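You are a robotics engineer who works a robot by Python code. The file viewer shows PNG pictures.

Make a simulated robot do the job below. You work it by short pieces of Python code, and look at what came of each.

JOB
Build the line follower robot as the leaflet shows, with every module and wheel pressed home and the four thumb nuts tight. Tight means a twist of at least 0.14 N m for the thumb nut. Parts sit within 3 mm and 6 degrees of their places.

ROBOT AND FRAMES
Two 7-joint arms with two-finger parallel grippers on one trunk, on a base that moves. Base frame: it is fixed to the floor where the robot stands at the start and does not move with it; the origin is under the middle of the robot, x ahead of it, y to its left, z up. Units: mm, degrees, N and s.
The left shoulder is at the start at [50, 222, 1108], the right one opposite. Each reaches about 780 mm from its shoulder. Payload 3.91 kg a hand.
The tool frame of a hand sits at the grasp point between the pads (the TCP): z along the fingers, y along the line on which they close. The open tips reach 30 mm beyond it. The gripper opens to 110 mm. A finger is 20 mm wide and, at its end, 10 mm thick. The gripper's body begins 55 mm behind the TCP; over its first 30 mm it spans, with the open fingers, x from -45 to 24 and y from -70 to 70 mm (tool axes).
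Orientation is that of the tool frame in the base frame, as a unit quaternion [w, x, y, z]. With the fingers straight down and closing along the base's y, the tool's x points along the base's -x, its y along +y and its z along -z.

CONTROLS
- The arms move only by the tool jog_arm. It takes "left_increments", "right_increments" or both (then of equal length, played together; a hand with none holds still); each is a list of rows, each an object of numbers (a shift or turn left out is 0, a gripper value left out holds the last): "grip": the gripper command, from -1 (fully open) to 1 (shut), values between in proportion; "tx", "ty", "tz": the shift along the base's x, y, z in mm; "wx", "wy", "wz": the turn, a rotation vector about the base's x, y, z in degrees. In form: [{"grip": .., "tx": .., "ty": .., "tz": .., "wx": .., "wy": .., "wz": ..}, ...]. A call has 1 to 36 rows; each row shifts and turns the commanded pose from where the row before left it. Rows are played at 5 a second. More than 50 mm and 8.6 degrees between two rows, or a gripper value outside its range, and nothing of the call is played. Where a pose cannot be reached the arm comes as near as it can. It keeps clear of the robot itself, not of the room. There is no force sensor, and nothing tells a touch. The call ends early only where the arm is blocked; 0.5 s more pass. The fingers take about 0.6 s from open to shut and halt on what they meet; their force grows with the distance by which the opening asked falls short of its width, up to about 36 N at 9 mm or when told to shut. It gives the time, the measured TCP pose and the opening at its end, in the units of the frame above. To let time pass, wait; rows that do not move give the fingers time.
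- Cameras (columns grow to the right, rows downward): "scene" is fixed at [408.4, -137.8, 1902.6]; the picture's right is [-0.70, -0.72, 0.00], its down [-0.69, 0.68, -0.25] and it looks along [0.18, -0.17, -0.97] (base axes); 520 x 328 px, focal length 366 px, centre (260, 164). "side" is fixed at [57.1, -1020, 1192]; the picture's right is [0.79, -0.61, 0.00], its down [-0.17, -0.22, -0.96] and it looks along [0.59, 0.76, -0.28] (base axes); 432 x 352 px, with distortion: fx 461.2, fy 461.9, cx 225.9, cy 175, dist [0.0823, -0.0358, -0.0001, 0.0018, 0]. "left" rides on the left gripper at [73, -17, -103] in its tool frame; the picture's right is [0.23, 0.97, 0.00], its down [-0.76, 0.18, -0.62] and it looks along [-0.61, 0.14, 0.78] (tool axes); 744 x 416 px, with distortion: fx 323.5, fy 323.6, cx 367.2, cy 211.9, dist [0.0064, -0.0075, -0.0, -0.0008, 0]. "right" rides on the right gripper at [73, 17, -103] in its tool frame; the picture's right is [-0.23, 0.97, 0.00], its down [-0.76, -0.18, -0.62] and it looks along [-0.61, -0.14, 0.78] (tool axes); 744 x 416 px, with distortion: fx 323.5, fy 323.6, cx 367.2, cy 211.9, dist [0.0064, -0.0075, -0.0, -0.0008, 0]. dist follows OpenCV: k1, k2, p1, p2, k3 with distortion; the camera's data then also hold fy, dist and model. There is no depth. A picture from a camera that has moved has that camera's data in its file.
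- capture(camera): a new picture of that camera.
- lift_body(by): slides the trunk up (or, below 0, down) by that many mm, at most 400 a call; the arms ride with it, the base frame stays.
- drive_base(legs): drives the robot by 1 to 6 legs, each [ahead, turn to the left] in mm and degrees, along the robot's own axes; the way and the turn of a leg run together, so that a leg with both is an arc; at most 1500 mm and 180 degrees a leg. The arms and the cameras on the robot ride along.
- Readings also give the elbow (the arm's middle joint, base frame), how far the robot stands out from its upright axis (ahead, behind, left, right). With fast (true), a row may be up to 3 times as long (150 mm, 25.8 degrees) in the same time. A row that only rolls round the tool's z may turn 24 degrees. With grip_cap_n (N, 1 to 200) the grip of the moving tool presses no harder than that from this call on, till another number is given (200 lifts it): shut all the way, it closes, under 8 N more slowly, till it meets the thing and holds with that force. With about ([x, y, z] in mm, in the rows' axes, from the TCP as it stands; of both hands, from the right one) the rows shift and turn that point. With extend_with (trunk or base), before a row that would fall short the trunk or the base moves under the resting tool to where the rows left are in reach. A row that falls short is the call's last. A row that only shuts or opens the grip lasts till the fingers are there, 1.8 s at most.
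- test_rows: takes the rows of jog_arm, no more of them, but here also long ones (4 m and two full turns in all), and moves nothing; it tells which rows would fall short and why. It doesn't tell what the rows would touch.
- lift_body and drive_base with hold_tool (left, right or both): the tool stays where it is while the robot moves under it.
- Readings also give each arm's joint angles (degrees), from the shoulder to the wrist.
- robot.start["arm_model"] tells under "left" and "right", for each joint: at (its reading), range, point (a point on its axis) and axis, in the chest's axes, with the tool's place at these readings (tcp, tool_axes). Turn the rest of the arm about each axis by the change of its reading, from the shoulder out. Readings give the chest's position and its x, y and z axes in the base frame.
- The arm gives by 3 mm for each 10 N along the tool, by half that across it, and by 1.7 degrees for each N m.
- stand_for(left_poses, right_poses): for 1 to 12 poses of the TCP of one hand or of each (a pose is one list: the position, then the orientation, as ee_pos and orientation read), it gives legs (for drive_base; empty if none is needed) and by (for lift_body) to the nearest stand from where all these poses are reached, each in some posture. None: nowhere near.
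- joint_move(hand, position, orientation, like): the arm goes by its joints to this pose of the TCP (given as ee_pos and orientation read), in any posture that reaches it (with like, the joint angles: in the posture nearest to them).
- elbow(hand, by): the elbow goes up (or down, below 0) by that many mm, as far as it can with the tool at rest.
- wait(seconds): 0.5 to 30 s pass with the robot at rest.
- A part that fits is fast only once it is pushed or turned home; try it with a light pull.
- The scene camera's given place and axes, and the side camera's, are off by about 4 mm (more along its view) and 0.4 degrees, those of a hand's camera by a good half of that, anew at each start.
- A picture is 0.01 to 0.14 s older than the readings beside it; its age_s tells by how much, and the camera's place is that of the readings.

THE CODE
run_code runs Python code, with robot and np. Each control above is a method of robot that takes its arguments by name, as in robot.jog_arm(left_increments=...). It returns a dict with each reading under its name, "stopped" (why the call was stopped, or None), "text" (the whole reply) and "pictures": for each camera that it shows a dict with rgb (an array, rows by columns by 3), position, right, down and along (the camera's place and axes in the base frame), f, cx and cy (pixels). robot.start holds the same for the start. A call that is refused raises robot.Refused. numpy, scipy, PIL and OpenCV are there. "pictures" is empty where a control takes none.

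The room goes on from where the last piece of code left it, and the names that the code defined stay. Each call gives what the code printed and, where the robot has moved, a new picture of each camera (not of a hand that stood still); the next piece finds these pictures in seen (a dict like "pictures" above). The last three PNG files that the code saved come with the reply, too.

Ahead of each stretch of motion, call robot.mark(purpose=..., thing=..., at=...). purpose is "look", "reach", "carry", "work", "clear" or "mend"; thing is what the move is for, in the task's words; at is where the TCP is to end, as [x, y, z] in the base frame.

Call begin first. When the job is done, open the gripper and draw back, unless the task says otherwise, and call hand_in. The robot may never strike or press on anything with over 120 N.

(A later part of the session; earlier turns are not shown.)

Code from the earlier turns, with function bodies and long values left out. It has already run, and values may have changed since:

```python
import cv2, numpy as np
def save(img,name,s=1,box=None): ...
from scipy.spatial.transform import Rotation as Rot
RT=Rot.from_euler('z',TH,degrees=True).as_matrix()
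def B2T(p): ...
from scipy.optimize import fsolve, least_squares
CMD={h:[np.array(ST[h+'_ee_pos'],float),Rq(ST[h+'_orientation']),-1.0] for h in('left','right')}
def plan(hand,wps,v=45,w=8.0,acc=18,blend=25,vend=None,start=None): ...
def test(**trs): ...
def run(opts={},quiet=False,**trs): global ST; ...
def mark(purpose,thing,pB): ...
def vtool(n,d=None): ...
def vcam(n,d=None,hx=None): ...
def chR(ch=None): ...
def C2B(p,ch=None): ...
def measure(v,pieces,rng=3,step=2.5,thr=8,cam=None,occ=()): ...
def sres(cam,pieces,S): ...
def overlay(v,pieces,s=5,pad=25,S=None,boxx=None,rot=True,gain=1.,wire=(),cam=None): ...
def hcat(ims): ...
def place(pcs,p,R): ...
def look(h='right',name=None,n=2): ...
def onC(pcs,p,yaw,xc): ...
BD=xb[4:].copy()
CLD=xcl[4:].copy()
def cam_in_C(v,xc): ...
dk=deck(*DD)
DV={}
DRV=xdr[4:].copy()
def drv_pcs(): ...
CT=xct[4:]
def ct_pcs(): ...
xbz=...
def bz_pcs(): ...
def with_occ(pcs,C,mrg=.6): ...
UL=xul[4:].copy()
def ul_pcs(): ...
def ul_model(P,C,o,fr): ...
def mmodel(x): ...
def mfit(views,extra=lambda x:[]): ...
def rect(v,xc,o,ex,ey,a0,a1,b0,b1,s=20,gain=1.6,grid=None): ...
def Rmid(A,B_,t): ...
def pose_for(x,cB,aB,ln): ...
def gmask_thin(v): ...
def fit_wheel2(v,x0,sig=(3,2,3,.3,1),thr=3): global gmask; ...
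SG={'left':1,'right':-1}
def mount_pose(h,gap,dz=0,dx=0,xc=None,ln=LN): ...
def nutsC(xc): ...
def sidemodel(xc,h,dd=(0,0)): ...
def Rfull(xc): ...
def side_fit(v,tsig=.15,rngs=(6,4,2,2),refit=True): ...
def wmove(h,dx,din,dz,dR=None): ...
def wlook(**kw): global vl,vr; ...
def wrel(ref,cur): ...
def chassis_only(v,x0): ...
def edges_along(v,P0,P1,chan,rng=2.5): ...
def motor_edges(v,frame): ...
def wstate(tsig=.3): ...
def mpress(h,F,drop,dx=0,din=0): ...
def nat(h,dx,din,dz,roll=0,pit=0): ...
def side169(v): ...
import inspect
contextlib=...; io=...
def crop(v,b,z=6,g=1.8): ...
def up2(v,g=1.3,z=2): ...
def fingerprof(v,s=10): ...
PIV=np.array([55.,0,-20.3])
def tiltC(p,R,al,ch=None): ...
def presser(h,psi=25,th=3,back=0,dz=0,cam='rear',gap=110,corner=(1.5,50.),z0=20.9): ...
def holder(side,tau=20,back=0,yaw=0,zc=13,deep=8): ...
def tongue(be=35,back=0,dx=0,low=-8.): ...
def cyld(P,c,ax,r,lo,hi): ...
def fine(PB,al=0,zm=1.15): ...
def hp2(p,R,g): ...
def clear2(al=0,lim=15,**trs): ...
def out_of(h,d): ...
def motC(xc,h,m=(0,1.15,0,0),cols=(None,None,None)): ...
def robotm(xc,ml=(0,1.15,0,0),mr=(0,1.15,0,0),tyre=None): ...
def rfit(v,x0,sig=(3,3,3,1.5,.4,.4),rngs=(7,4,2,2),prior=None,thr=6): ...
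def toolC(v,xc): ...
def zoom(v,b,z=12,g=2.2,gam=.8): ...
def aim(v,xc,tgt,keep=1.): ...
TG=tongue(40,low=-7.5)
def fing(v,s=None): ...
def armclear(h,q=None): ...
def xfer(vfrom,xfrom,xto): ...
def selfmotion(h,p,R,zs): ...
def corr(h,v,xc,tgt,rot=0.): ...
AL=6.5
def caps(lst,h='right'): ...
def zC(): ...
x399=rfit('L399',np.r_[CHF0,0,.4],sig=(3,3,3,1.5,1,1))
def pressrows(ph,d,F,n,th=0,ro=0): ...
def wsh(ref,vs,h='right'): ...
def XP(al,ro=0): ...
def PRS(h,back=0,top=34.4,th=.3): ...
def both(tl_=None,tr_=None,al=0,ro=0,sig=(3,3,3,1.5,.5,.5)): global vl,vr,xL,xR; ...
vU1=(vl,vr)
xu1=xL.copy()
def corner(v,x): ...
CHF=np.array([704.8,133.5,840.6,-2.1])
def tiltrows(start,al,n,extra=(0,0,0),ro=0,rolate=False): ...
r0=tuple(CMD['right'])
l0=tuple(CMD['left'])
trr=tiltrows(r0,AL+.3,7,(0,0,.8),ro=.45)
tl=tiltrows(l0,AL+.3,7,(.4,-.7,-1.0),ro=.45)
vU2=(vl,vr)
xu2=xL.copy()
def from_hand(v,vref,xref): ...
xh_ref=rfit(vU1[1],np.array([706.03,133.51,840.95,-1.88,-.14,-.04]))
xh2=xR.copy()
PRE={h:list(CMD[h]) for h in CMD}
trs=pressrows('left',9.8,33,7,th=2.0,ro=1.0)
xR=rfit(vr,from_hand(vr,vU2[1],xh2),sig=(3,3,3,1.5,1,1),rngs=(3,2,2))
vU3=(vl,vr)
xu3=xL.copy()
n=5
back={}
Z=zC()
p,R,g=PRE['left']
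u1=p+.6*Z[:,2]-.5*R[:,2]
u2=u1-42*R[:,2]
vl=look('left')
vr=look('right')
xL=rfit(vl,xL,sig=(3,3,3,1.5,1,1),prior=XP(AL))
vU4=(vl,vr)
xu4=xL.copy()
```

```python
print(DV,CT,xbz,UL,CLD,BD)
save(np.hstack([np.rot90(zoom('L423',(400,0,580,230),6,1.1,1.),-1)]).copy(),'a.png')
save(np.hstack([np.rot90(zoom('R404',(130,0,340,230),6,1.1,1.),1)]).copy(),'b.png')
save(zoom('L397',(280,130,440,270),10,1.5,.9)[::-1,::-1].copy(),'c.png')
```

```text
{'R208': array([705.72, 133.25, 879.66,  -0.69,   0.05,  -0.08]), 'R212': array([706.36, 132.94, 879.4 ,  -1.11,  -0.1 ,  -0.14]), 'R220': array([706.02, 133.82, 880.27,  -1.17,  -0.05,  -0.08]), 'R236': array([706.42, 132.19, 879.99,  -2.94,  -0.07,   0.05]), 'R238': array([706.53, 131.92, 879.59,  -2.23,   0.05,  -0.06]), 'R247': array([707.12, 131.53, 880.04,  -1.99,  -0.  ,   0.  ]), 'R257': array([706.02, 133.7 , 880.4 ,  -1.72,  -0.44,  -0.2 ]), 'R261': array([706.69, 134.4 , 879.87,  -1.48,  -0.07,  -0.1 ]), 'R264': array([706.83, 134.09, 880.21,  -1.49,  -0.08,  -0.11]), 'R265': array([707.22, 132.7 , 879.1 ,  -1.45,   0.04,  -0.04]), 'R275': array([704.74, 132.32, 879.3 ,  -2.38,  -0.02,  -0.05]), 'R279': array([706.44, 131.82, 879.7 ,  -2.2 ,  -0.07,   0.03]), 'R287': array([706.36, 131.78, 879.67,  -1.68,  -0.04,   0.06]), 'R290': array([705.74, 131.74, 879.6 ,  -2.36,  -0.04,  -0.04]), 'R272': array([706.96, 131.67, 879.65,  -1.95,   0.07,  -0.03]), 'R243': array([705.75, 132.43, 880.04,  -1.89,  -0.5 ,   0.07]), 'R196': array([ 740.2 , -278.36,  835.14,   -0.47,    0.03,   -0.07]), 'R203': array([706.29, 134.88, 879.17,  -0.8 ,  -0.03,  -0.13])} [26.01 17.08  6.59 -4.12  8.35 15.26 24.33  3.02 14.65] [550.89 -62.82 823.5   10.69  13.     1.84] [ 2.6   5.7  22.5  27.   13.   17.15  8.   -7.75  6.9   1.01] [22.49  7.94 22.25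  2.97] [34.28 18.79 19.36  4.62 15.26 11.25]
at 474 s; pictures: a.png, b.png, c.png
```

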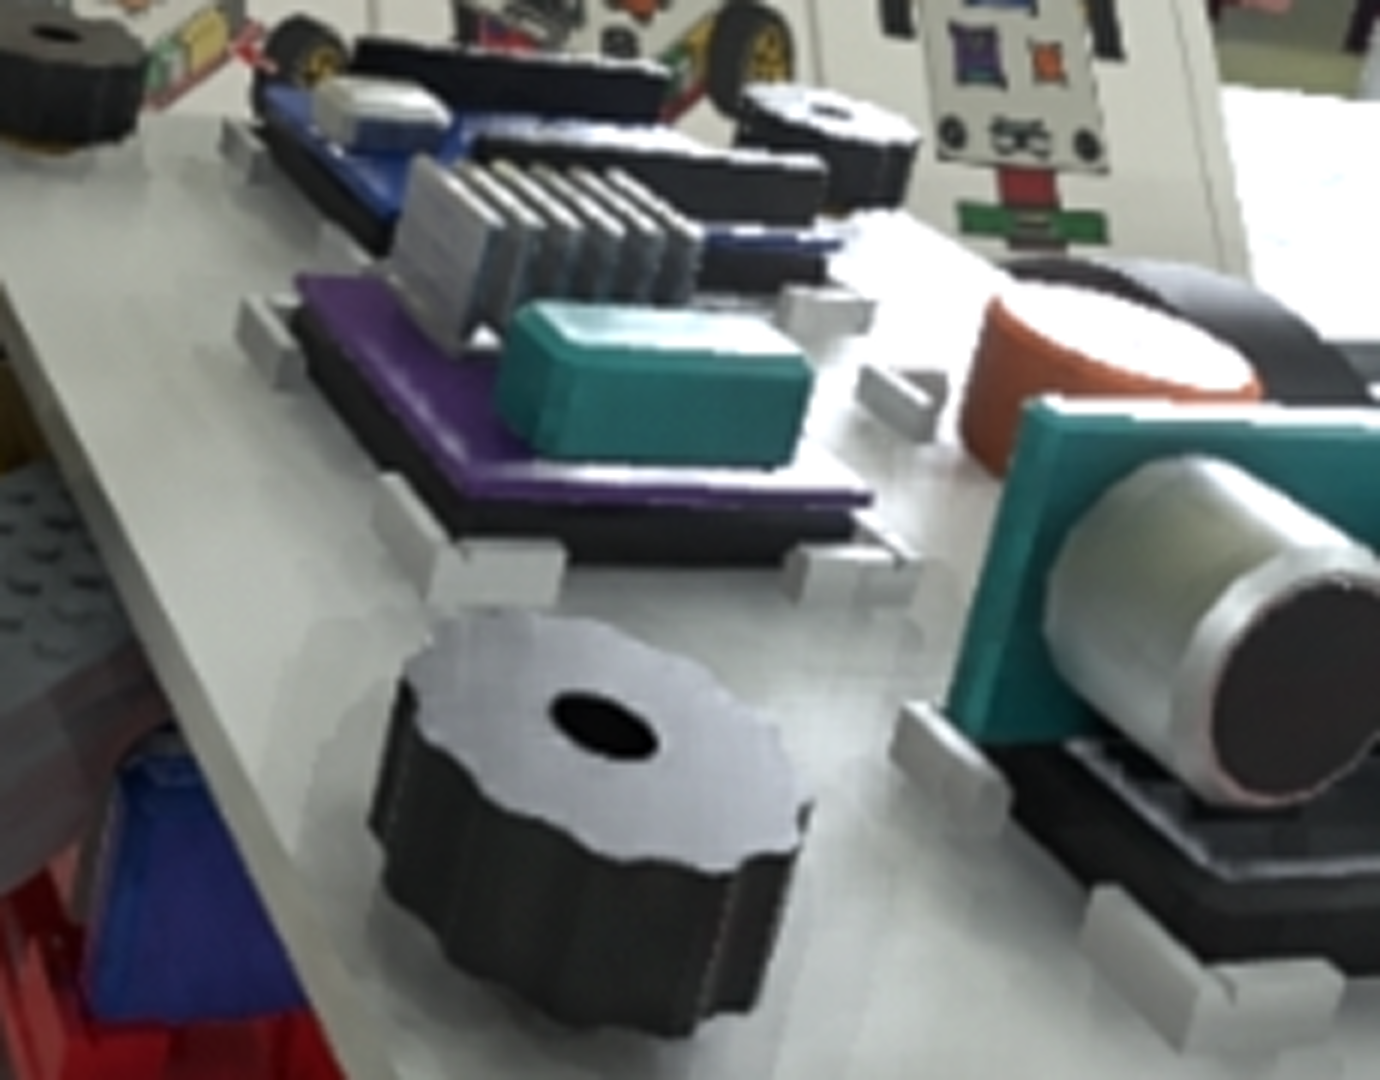

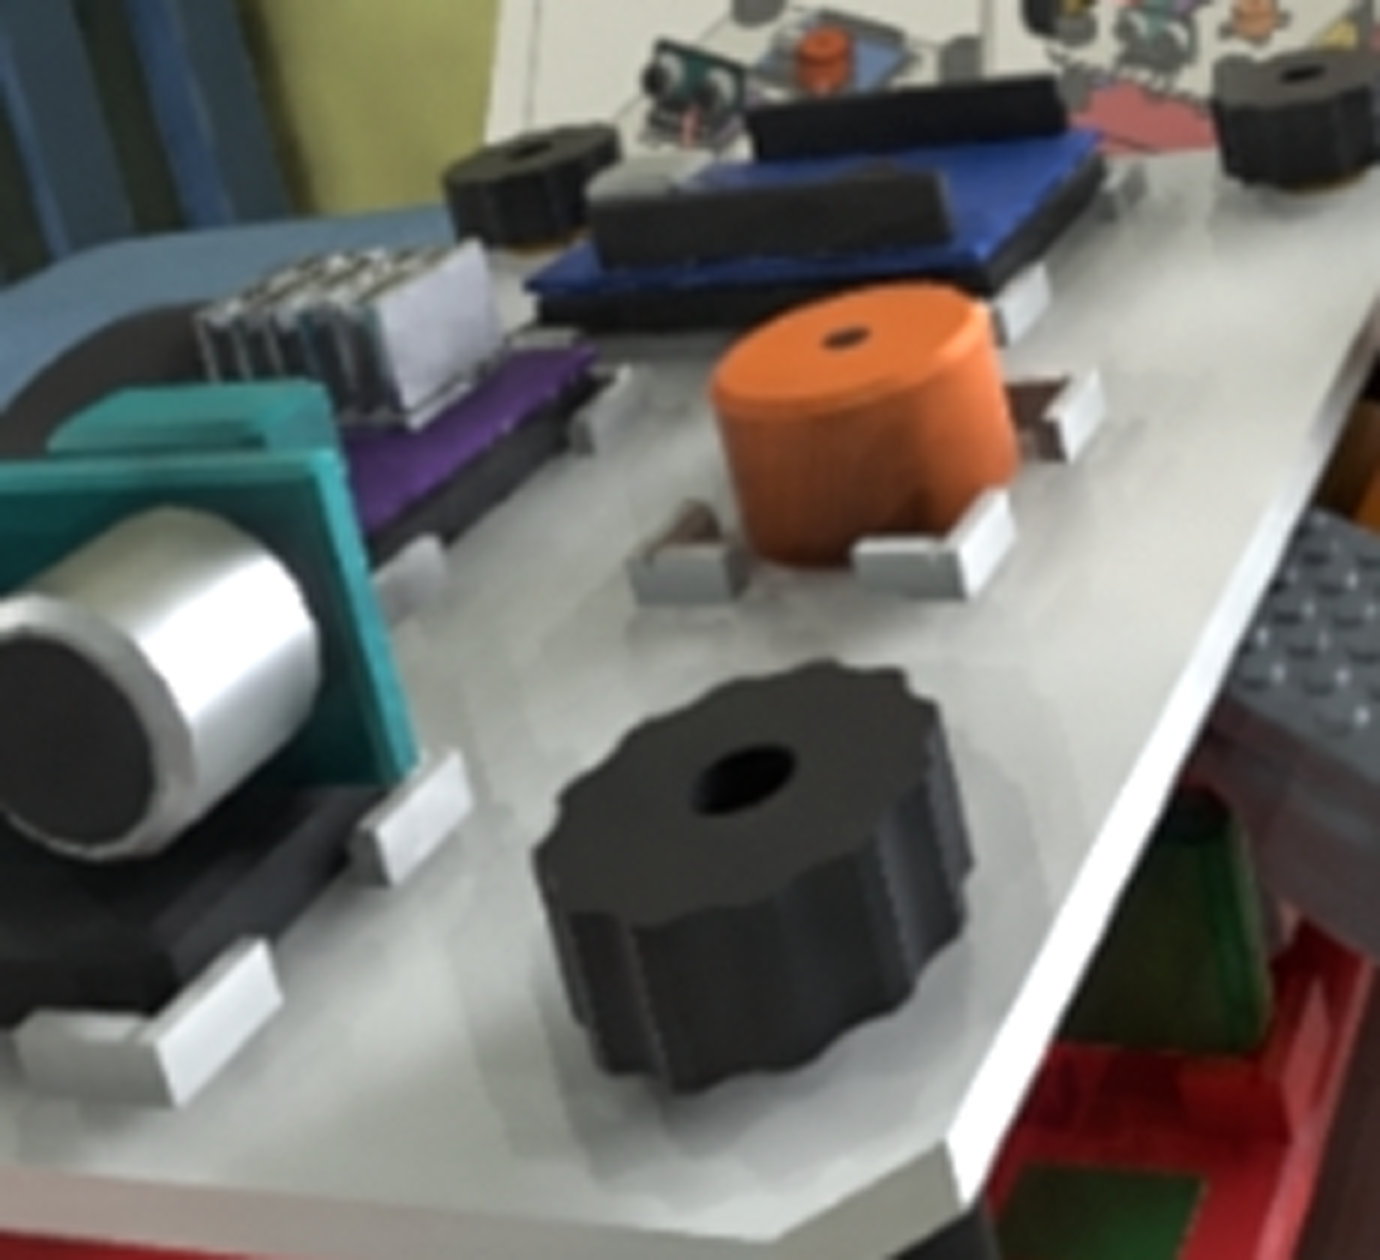

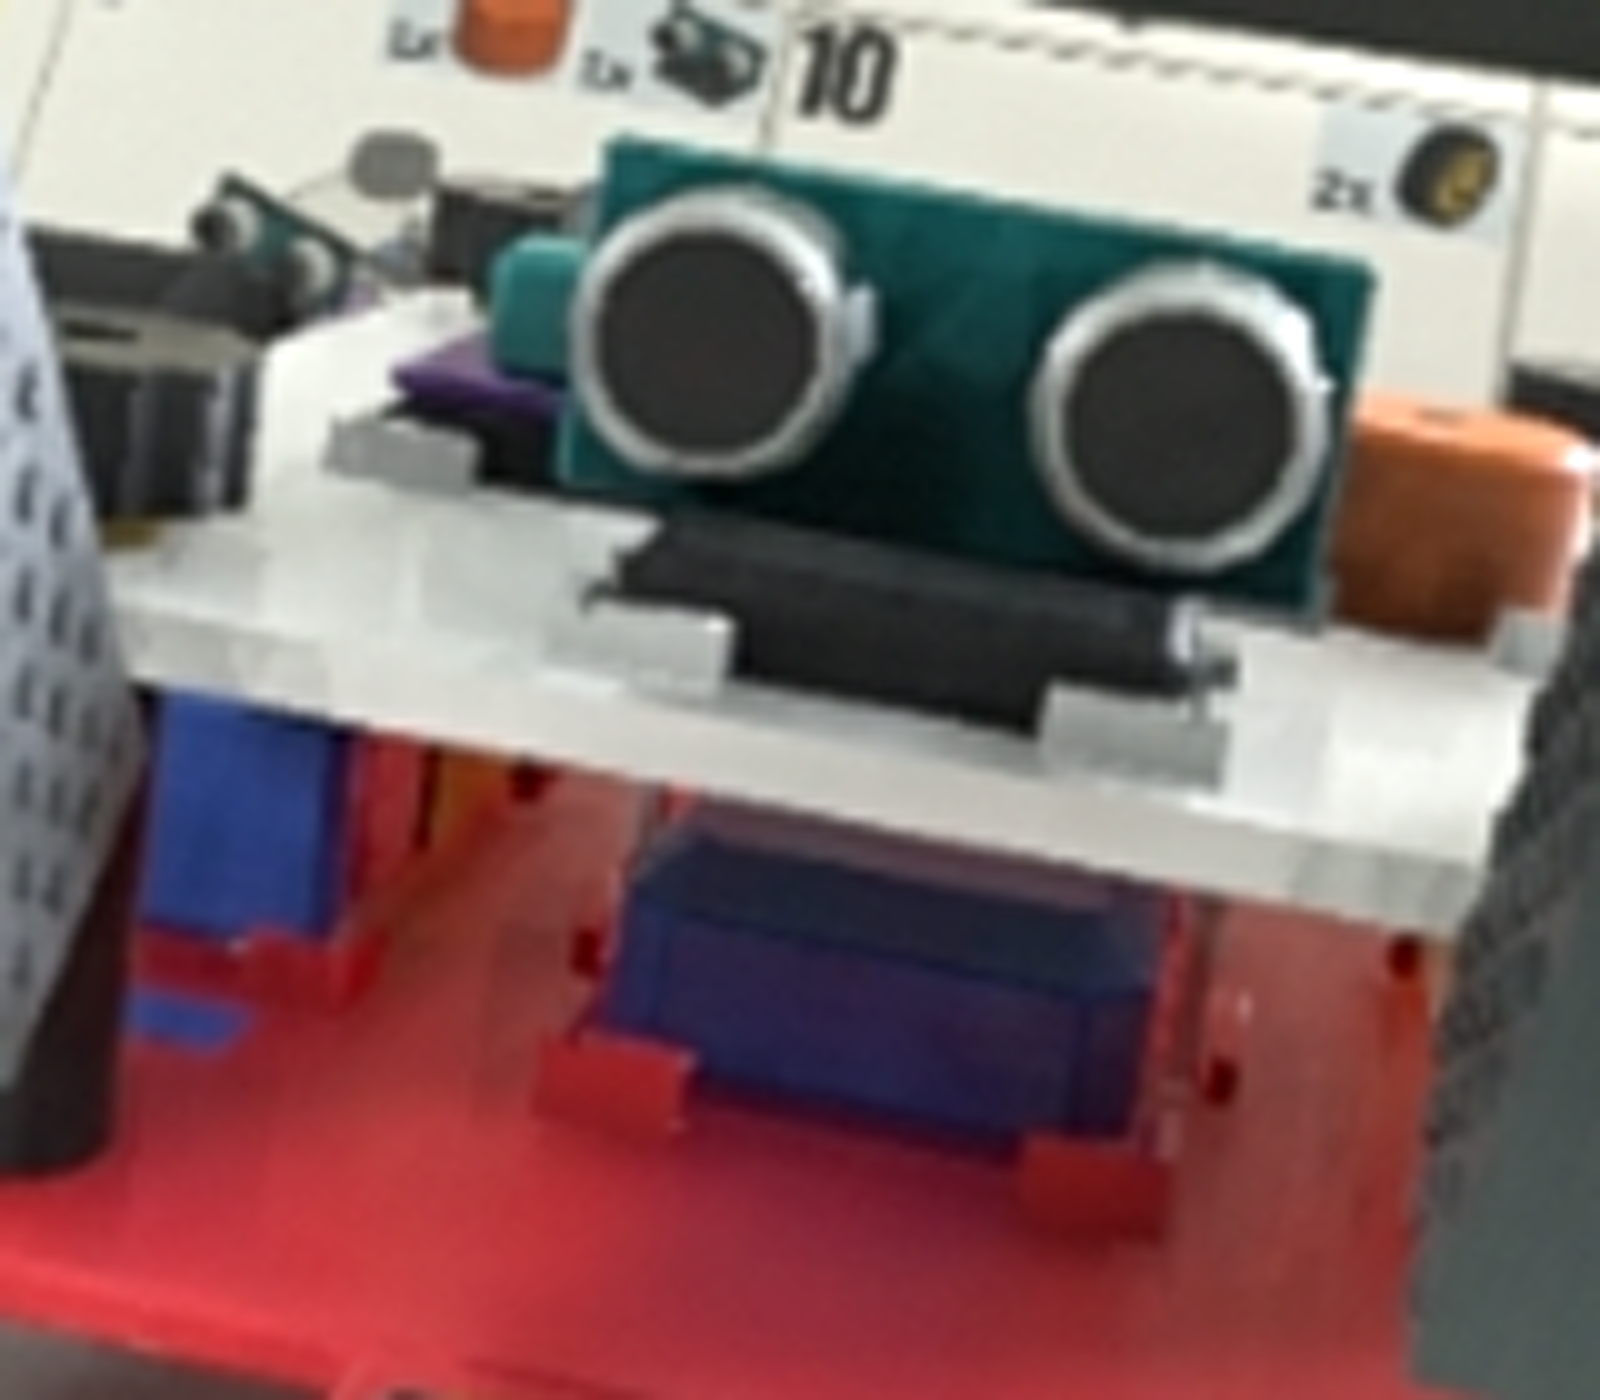

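```python
XV={}
inits={'L397':[705.12,134.06,840.09,-1.77,.15,.05],'R398':[703.96,133.16,841.56,-1.43,.33,.26],'R400':[703.85,133.53,841.71,-1.65,.3,.16],'R404':[705.46,134.44,841.63,-1.32,.2,.11],'R414':[707.21,134.27,849.89,-1.68,.54,6.27],
 'L417':[703.87,133.85,840.87,-2.23,-.51,.32],'R418':[705.32,134.26,840.74,-2,-.22,.03],'L419':[703.31,134.19,841.14,-2.31,-.63,.53],'L423':[703.42,133.32,840.96,-2.44,-.65,.68],'L429':[705.6,133.06,847.91,-2.34,-.52,6.69],'R350':[704.02,133.03,840.45,-1.72,-.32,.55]}
def deckonly(x):
    m=robotm(x);return m
for v,x0 in inits.items():
    with contextlib.redirect_stdout(io.StringIO()): XV[v]=rfit(v,np.array(x0),sig=(3,3,3,1.5,1,1),rngs=(2,2))
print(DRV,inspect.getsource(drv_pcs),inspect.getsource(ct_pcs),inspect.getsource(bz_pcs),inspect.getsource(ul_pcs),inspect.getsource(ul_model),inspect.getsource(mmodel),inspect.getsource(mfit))
```

```text
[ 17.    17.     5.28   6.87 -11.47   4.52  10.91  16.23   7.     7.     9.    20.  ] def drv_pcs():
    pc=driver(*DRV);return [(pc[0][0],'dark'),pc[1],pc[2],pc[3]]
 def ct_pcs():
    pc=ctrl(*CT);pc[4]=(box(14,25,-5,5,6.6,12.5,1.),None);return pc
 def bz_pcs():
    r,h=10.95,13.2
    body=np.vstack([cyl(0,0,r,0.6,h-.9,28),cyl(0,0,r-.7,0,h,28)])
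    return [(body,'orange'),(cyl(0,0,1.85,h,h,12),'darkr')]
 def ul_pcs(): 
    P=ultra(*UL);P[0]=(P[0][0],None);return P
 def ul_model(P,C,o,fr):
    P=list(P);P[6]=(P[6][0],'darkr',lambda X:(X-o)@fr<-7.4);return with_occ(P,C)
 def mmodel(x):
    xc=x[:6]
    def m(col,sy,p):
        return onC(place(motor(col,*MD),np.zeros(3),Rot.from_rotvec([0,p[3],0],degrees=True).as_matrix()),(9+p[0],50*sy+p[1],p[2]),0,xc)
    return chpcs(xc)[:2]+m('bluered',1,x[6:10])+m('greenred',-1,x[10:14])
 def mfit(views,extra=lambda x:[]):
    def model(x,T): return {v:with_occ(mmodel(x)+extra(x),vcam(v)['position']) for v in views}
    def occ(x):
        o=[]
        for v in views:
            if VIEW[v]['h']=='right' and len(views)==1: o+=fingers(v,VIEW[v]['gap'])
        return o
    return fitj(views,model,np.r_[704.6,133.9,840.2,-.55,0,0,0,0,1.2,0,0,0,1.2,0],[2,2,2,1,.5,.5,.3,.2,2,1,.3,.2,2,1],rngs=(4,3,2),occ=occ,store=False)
at 474 s; pictures: none, as the robot has not moved
```

```python
def others(xc,skip):
    m={'driver':onC(drv_pcs(),(-7.9,23.6,38.9),0,xc),'ctrl':onC(ct_pcs(),(40.2,-.35,38.9),90,xc),'buzz':onC(bz_pcs(),(-8,-30.4,38.9),0,xc),'ultra':onC(ul_pcs(),(-55.9,-.4,38.9),0,xc)}
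    return [(p[0],None) for k in m if k!=skip for p in m[k]]+nutsC(xc)+[(p[0],None) for p in onC(dk[:1],(1.05,-.4,38.9),0,xc)]+[(motC(xc,h,(0,0,0,0))[3][0],None) for h in SG]
def modfit(name,pcs,p0,yaw,views,thr=6,occf=others):
    x=np.array([*p0,0.,0.,0.]);x00=x.copy();cams={v:vcam(v) for v in views}
    def md(x,v): return onC(place(pcs,np.zeros(3),Rot.from_rotvec([x[4],x[5],0],degrees=True).as_matrix()),x[:3],yaw+x[3],XV[v])
    for rg in(3,2,2):
        S={}
        for v in views:
            M=with_occ(md(x,v)+occf(XV[v],name),cams[v]['position'],.4)[:len(pcs)];S[v]=measure(v,M,rg,thr=thr)
        def res(x): return np.concatenate([sres(cams[v],md(x,v),S[v])/.5 for v in views if S[v]]+[(x-x00)/[1,1,3,1,2,2]])
        x=least_squares(res,x,loss='cauchy',f_scale=1.2).x
    print(name,x.round(2),{v:len(S[v]) for v in views},'res %.2f'%np.median(np.abs(res(x)*.5)))
    return x,md,S
ALLV=list(inits)
xd_,md_,S_=modfit('driver',[(p[0],p[1] if p[1] in('purple','teal') else None) for p in drv_pcs()],(-7.9,23.6,38.9),0,['L417','L419','L423','L429','R398','R404','R350'])
ims=[overlay('L419',md_(xd_,'L419'),8,pad=8,S=S_['L419'],rot=False)]
xc_,md_,S_=modfit('ctrl',[(p[0],p[1] if p[1]=='blue' else None) for p in ct_pcs()],(40.2,-.35,38.9),90,['L419','L423','R398','R400','R404','R414','R350'])
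ims+=[overlay('R404',md_(xc_,'R404'),8,pad=8,S=S_['R404'],rot=False)]
xb_,md_,S_=modfit('buzz',[(bz_pcs()[0][0],'orange')],(-8,-30.4,38.9),0,['R398','R400','R404','R414','L397','L423','R350'])
ims+=[overlay('R404',md_(xb_,'R404'),8,pad=8,S=S_['R404'],rot=False)]
xu_,md_,S_=modfit('ultra',[(p[0],p[1] if i in(1,4,5) else None) for i,p in enumerate(ul_pcs()[:6])],(-55.9,-.4,38.9),0,['L397','R418','R400','R404','L419','L423','R350'])
ims+=[overlay('L397',md_(xu_,'L397'),8,pad=8,S=S_['L397'])]
save(hcat(ims[:2]),'a.png');save(hcat(ims[2:]),'b.png')
```

```text
driver [-7.58 23.59 39.64 -0.61  1.14  0.13] {'L417': 43, 'L419': 47, 'L423': 64, 'L429': 32, 'R398': 34, 'R404': 41, 'R350': 73} res 0.30
ctrl [40.74 -0.5  41.05 -1.26 -2.33  0.04] {'L419': 19, 'L423': 20, 'R398': 29, 'R400': 41, 'R404': 41, 'R414': 36, 'R350': 46} res 0.30
buzz [ -7.46 -30.45  39.5    0.13  -0.9   -1.12] {'R398': 37, 'R400': 40, 'R404': 43, 'R414': 36, 'L397': 11, 'L423': 15, 'R350': 30} res 0.32
ultra [-55.96  -0.62  39.95   0.45  -0.6    0.2 ] {'L397': 95, 'R418': 94, 'R400': 36, 'R404': 44, 'L419': 39, 'L423': 60, 'R350': 70} res 0.49
at 474 s; pictures: a.png, b.png
```

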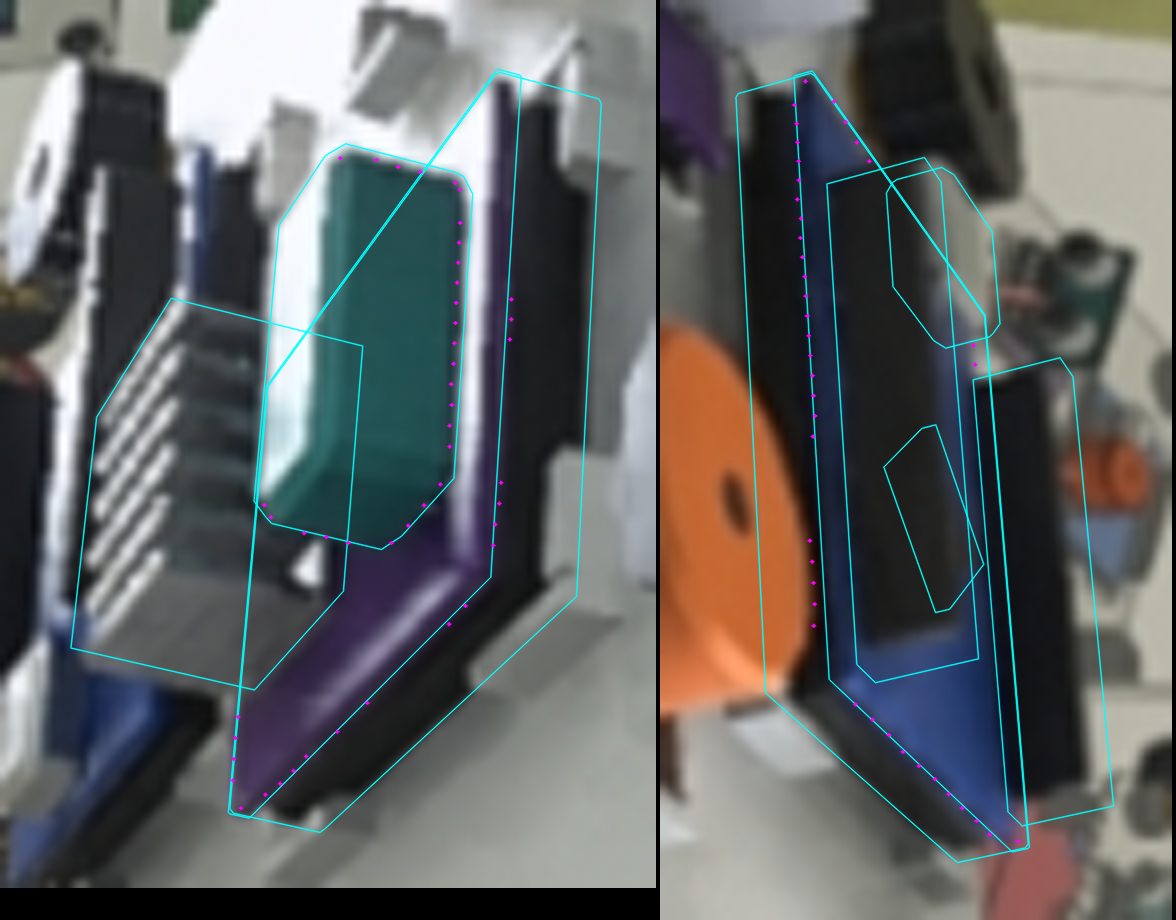

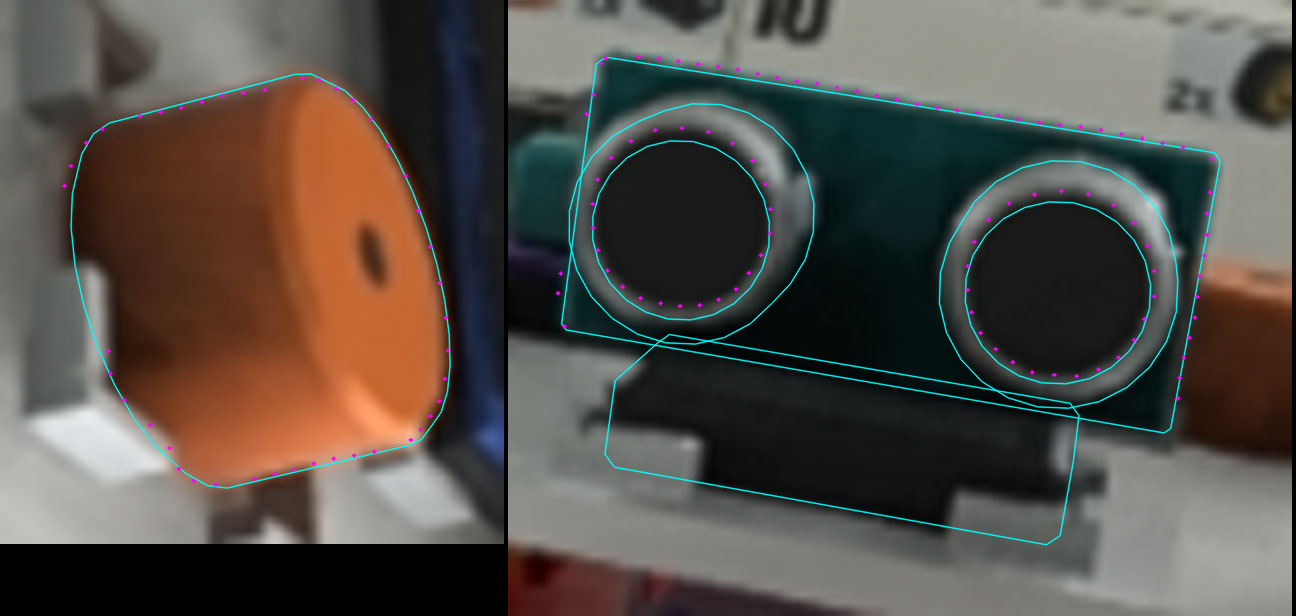

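```python
G=[39,41,43,45,47]
ims=[rect(v,XV[v],(23.2,0,0),(0,-1,0),(0,0,1),-36,36,34,52,s=22,gain=1.5,grid=G) for v in('L423','L419','R404','R400')]
save(np.vstack(ims),'a.png')
ims=[rect(v,XV[v],(-24.8,0,0),(0,-1,0),(0,0,1),-50,2,34,52,s=22,gain=1.5,grid=G) for v in('L423','L419','L429')]
save(np.vstack(ims),'b.png')
save(np.vstack([np.rot90(zoom('L423',(405,70,460,200),12,1.3,.9),-1),cv2.resize(np.rot90(zoom('R404',(270,80,325,210),12,1.3,.9),1).copy(),(1560,660))]).copy(),'c.png')
```

```text
at 474 s; pictures: a.png, b.png, c.png
```

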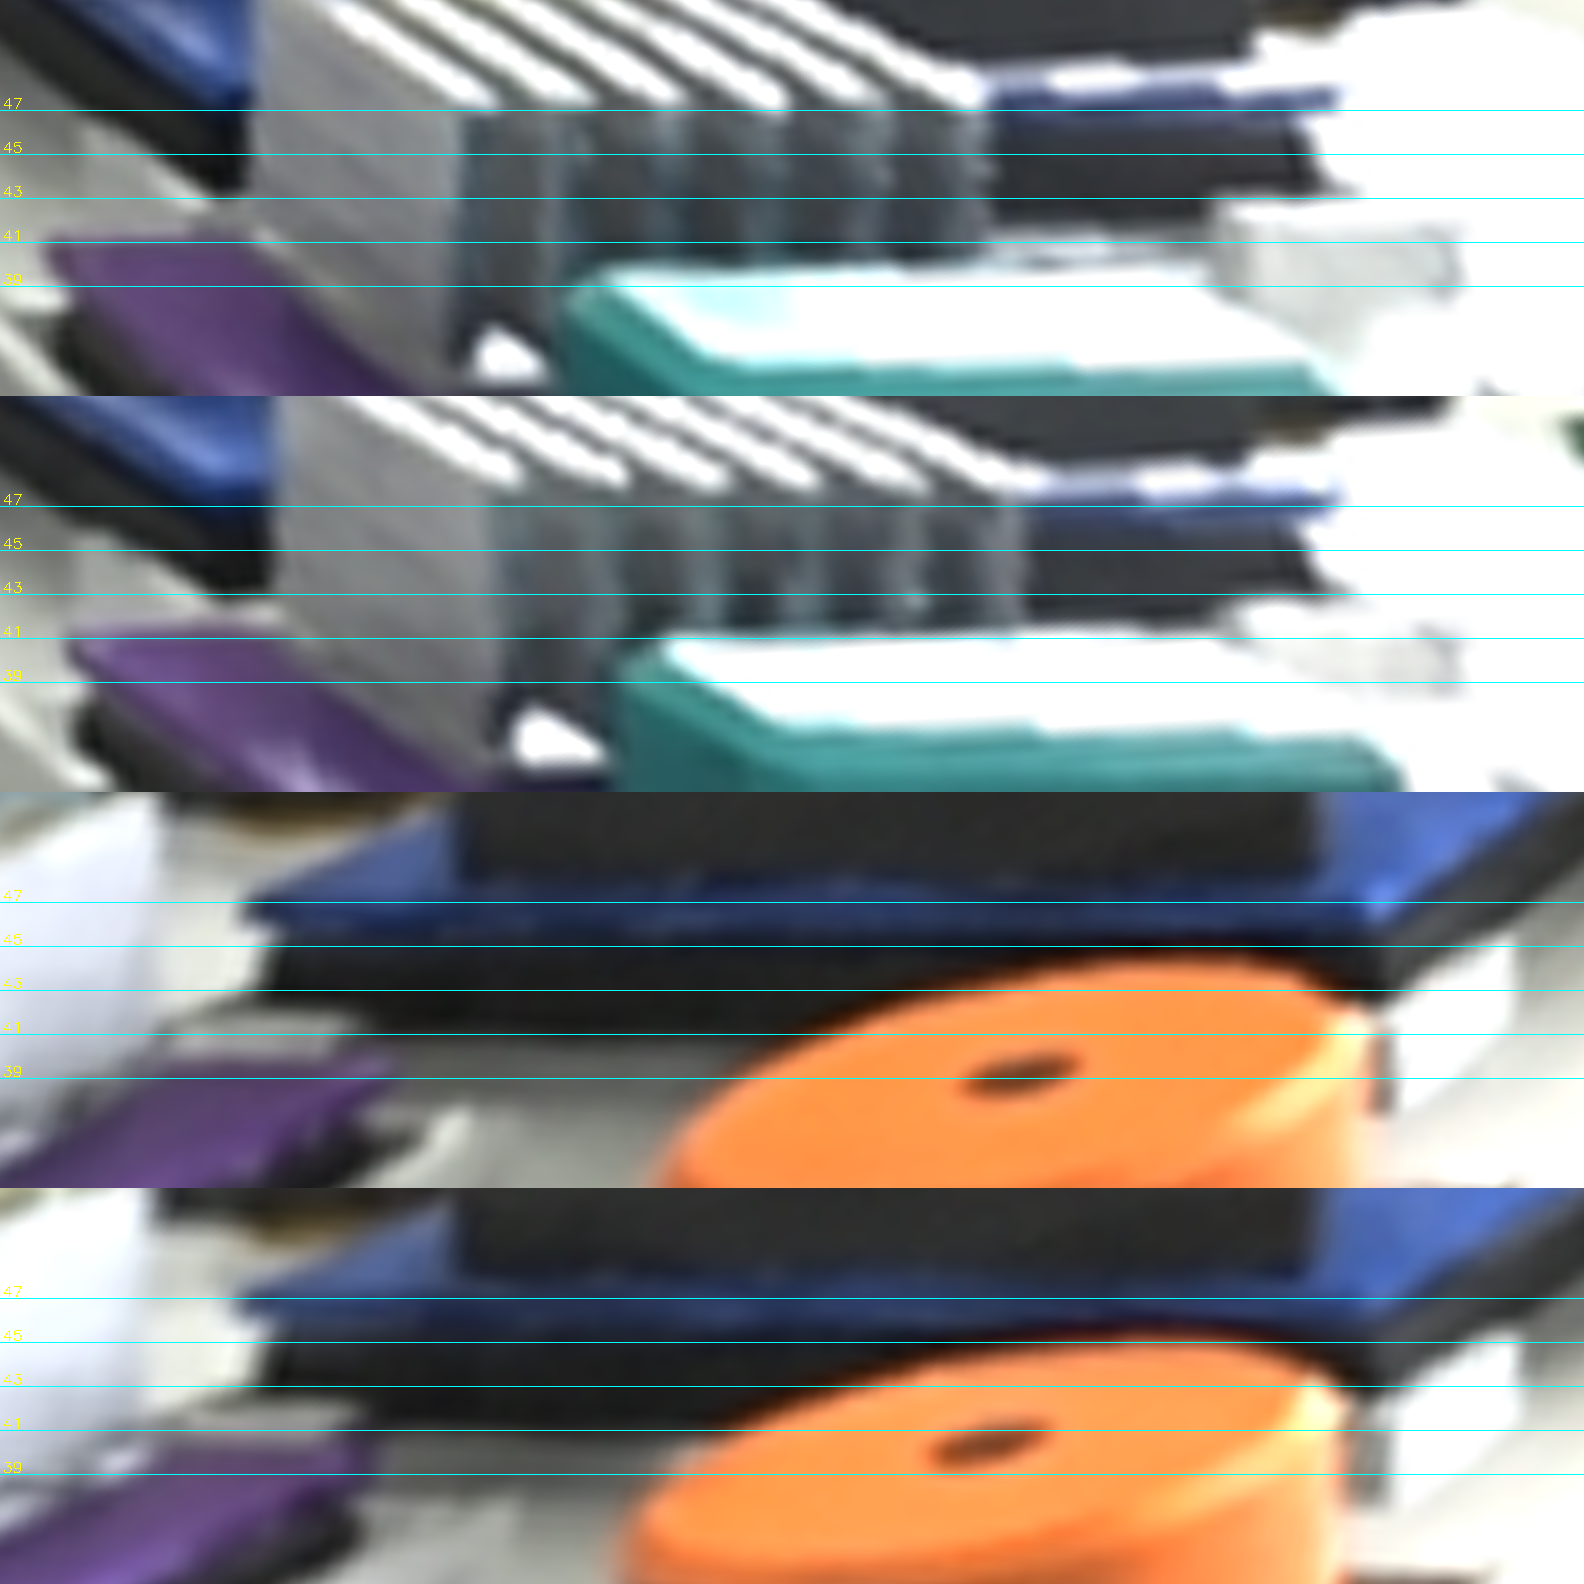

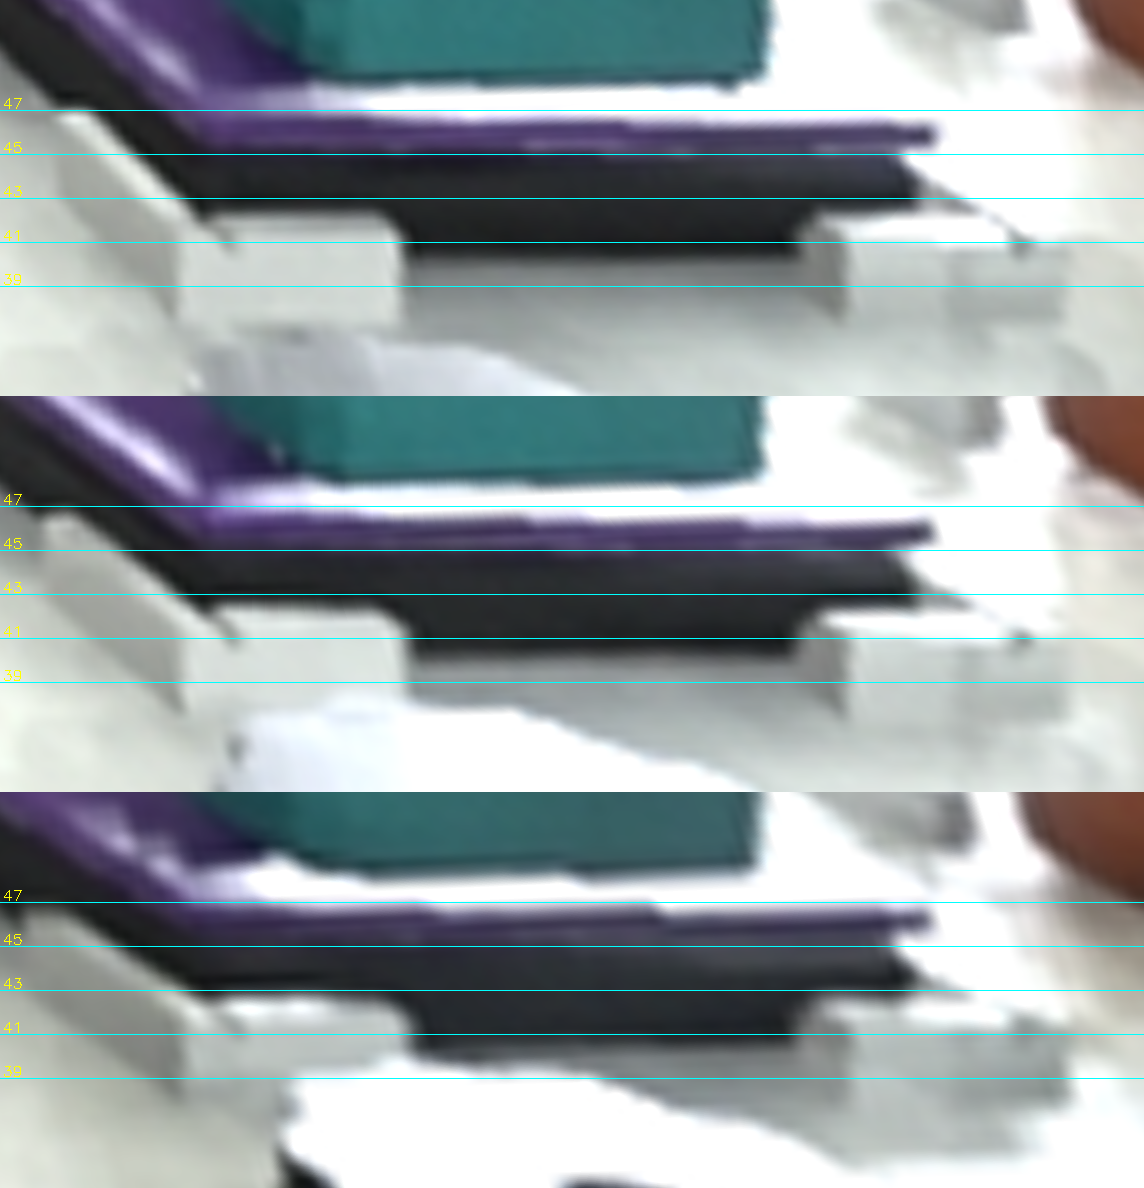

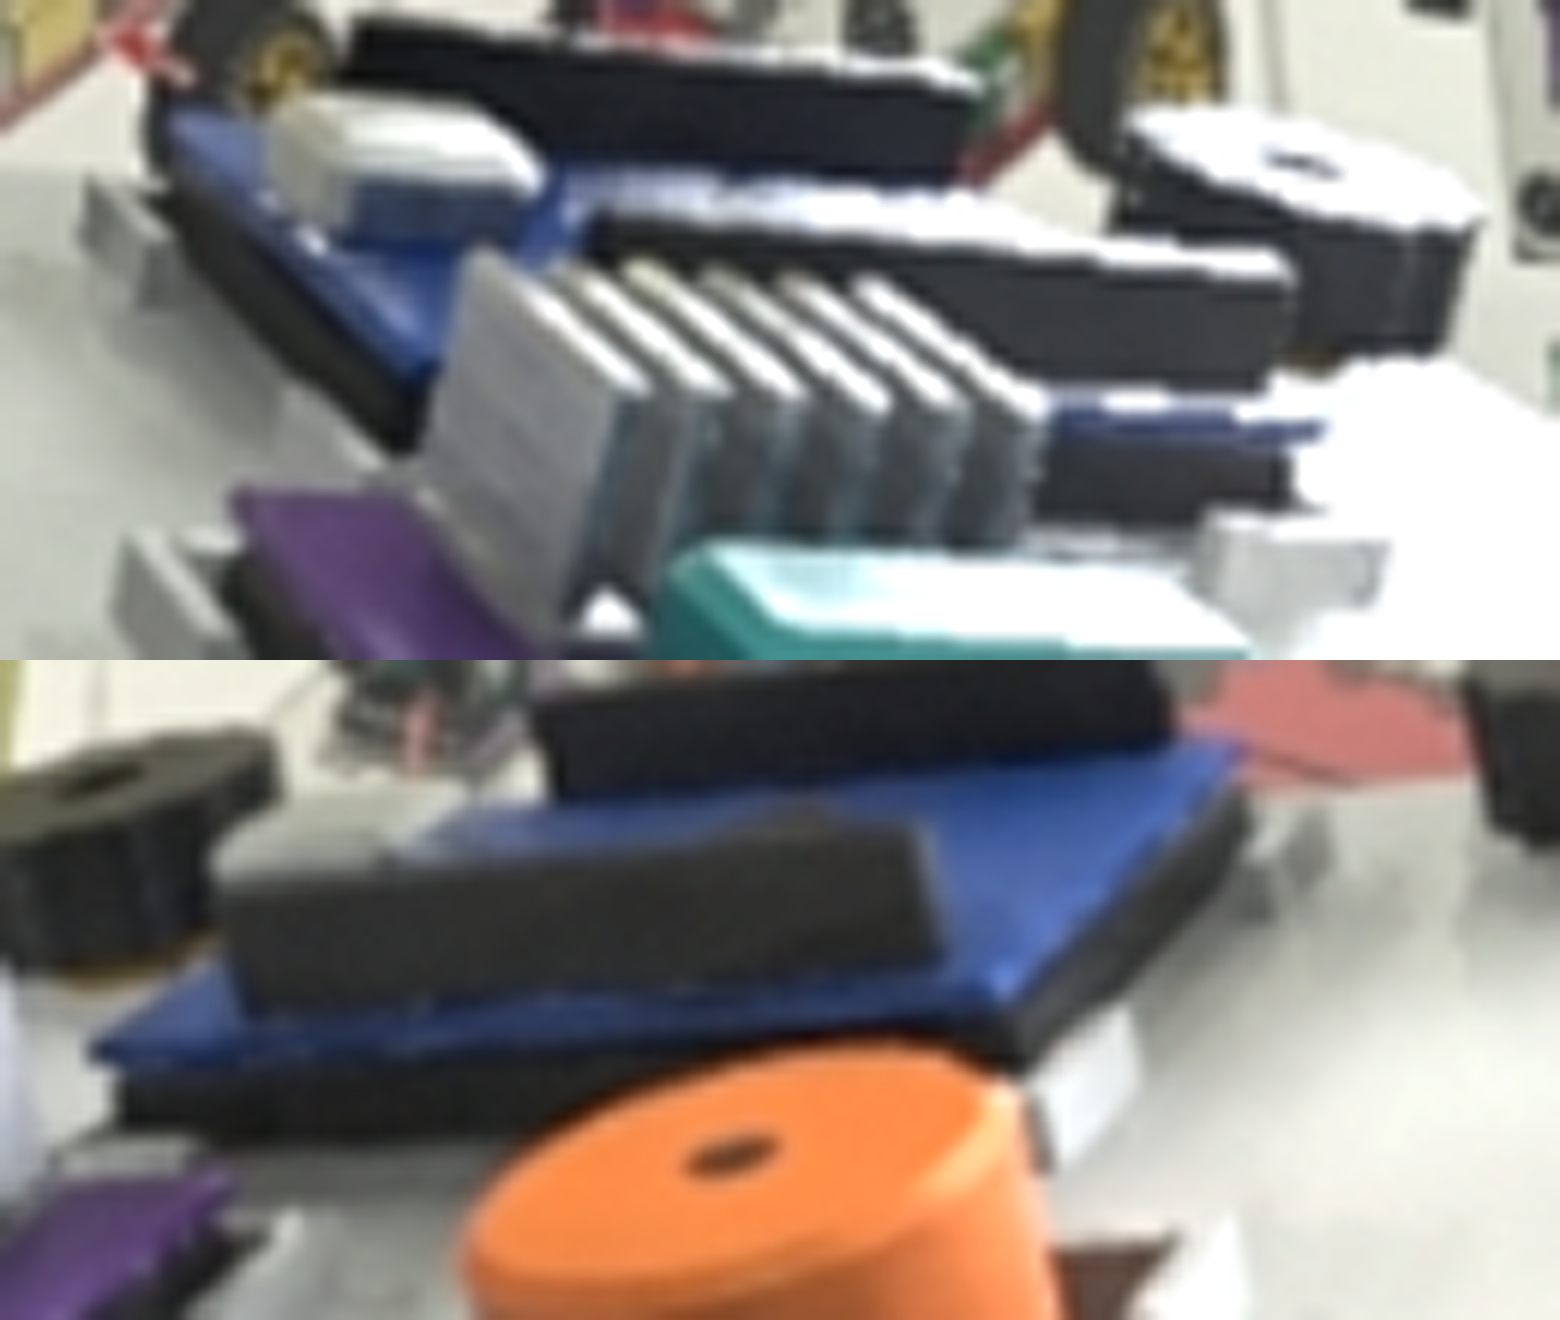

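```python
XV['L399']=x399;XV['L401']=rfit('L401',np.array([704.53,133.79,840.69,-1.93,.08,-.05]),rngs=(2,2));XV['L413']=rfit('L413',np.array([708.1,134.75,847.15,-1.77,.15,6.21]),rngs=(2,2));XV['R420']=rfit('R420',np.array([705.71,134.22,839.89,-1.76,-.12,-.02]),rngs=(2,2))
for v in('L399','L413','R420','L397','R418','L423','R404'): print(v,cam_in_C(v,XV[v])['position'].round(0))
G=[35,39,41,43,45]
save(np.vstack([rect(v,XV[v],(-65,0,0),(0,-1,0),(0,0,1),-32,32,33,50,s=24,gain=1.3,grid=G) for v in('L399','L413','L397','R418')]),'a.png')
save(np.vstack([zoom('L399',(300,190,420,275),13,1.8,.8)[::-1,::-1]]).copy(),'b.png')
save(np.vstack([zoom('R420',(300,175,440,270),11,1.8,.8)[::-1,::-1]]).copy(),'c.png')
```

```text
fit [704.53 133.78 840.7   -1.94   0.08  -0.06] {'L401': (295, 0.4)}
fit [708.1  134.79 847.15  -1.75   0.16   6.21] {'L413': (282, 0.45)}
fit [705.72 134.23 839.9   -1.76  -0.11  -0.02] {'R420': (259, 0.46)}
L399 [-220.  -16.   51.]
L413 [-218.  -18.   53.]
R420 [-219.   18.   54.]
L397 [-238.  -16.   83.]
R418 [-235.   18.   83.]
L423 [-136.  108.  106.]
R404 [-135. -111.  108.]
at 474 s; pictures: a.png, b.png, c.png
```

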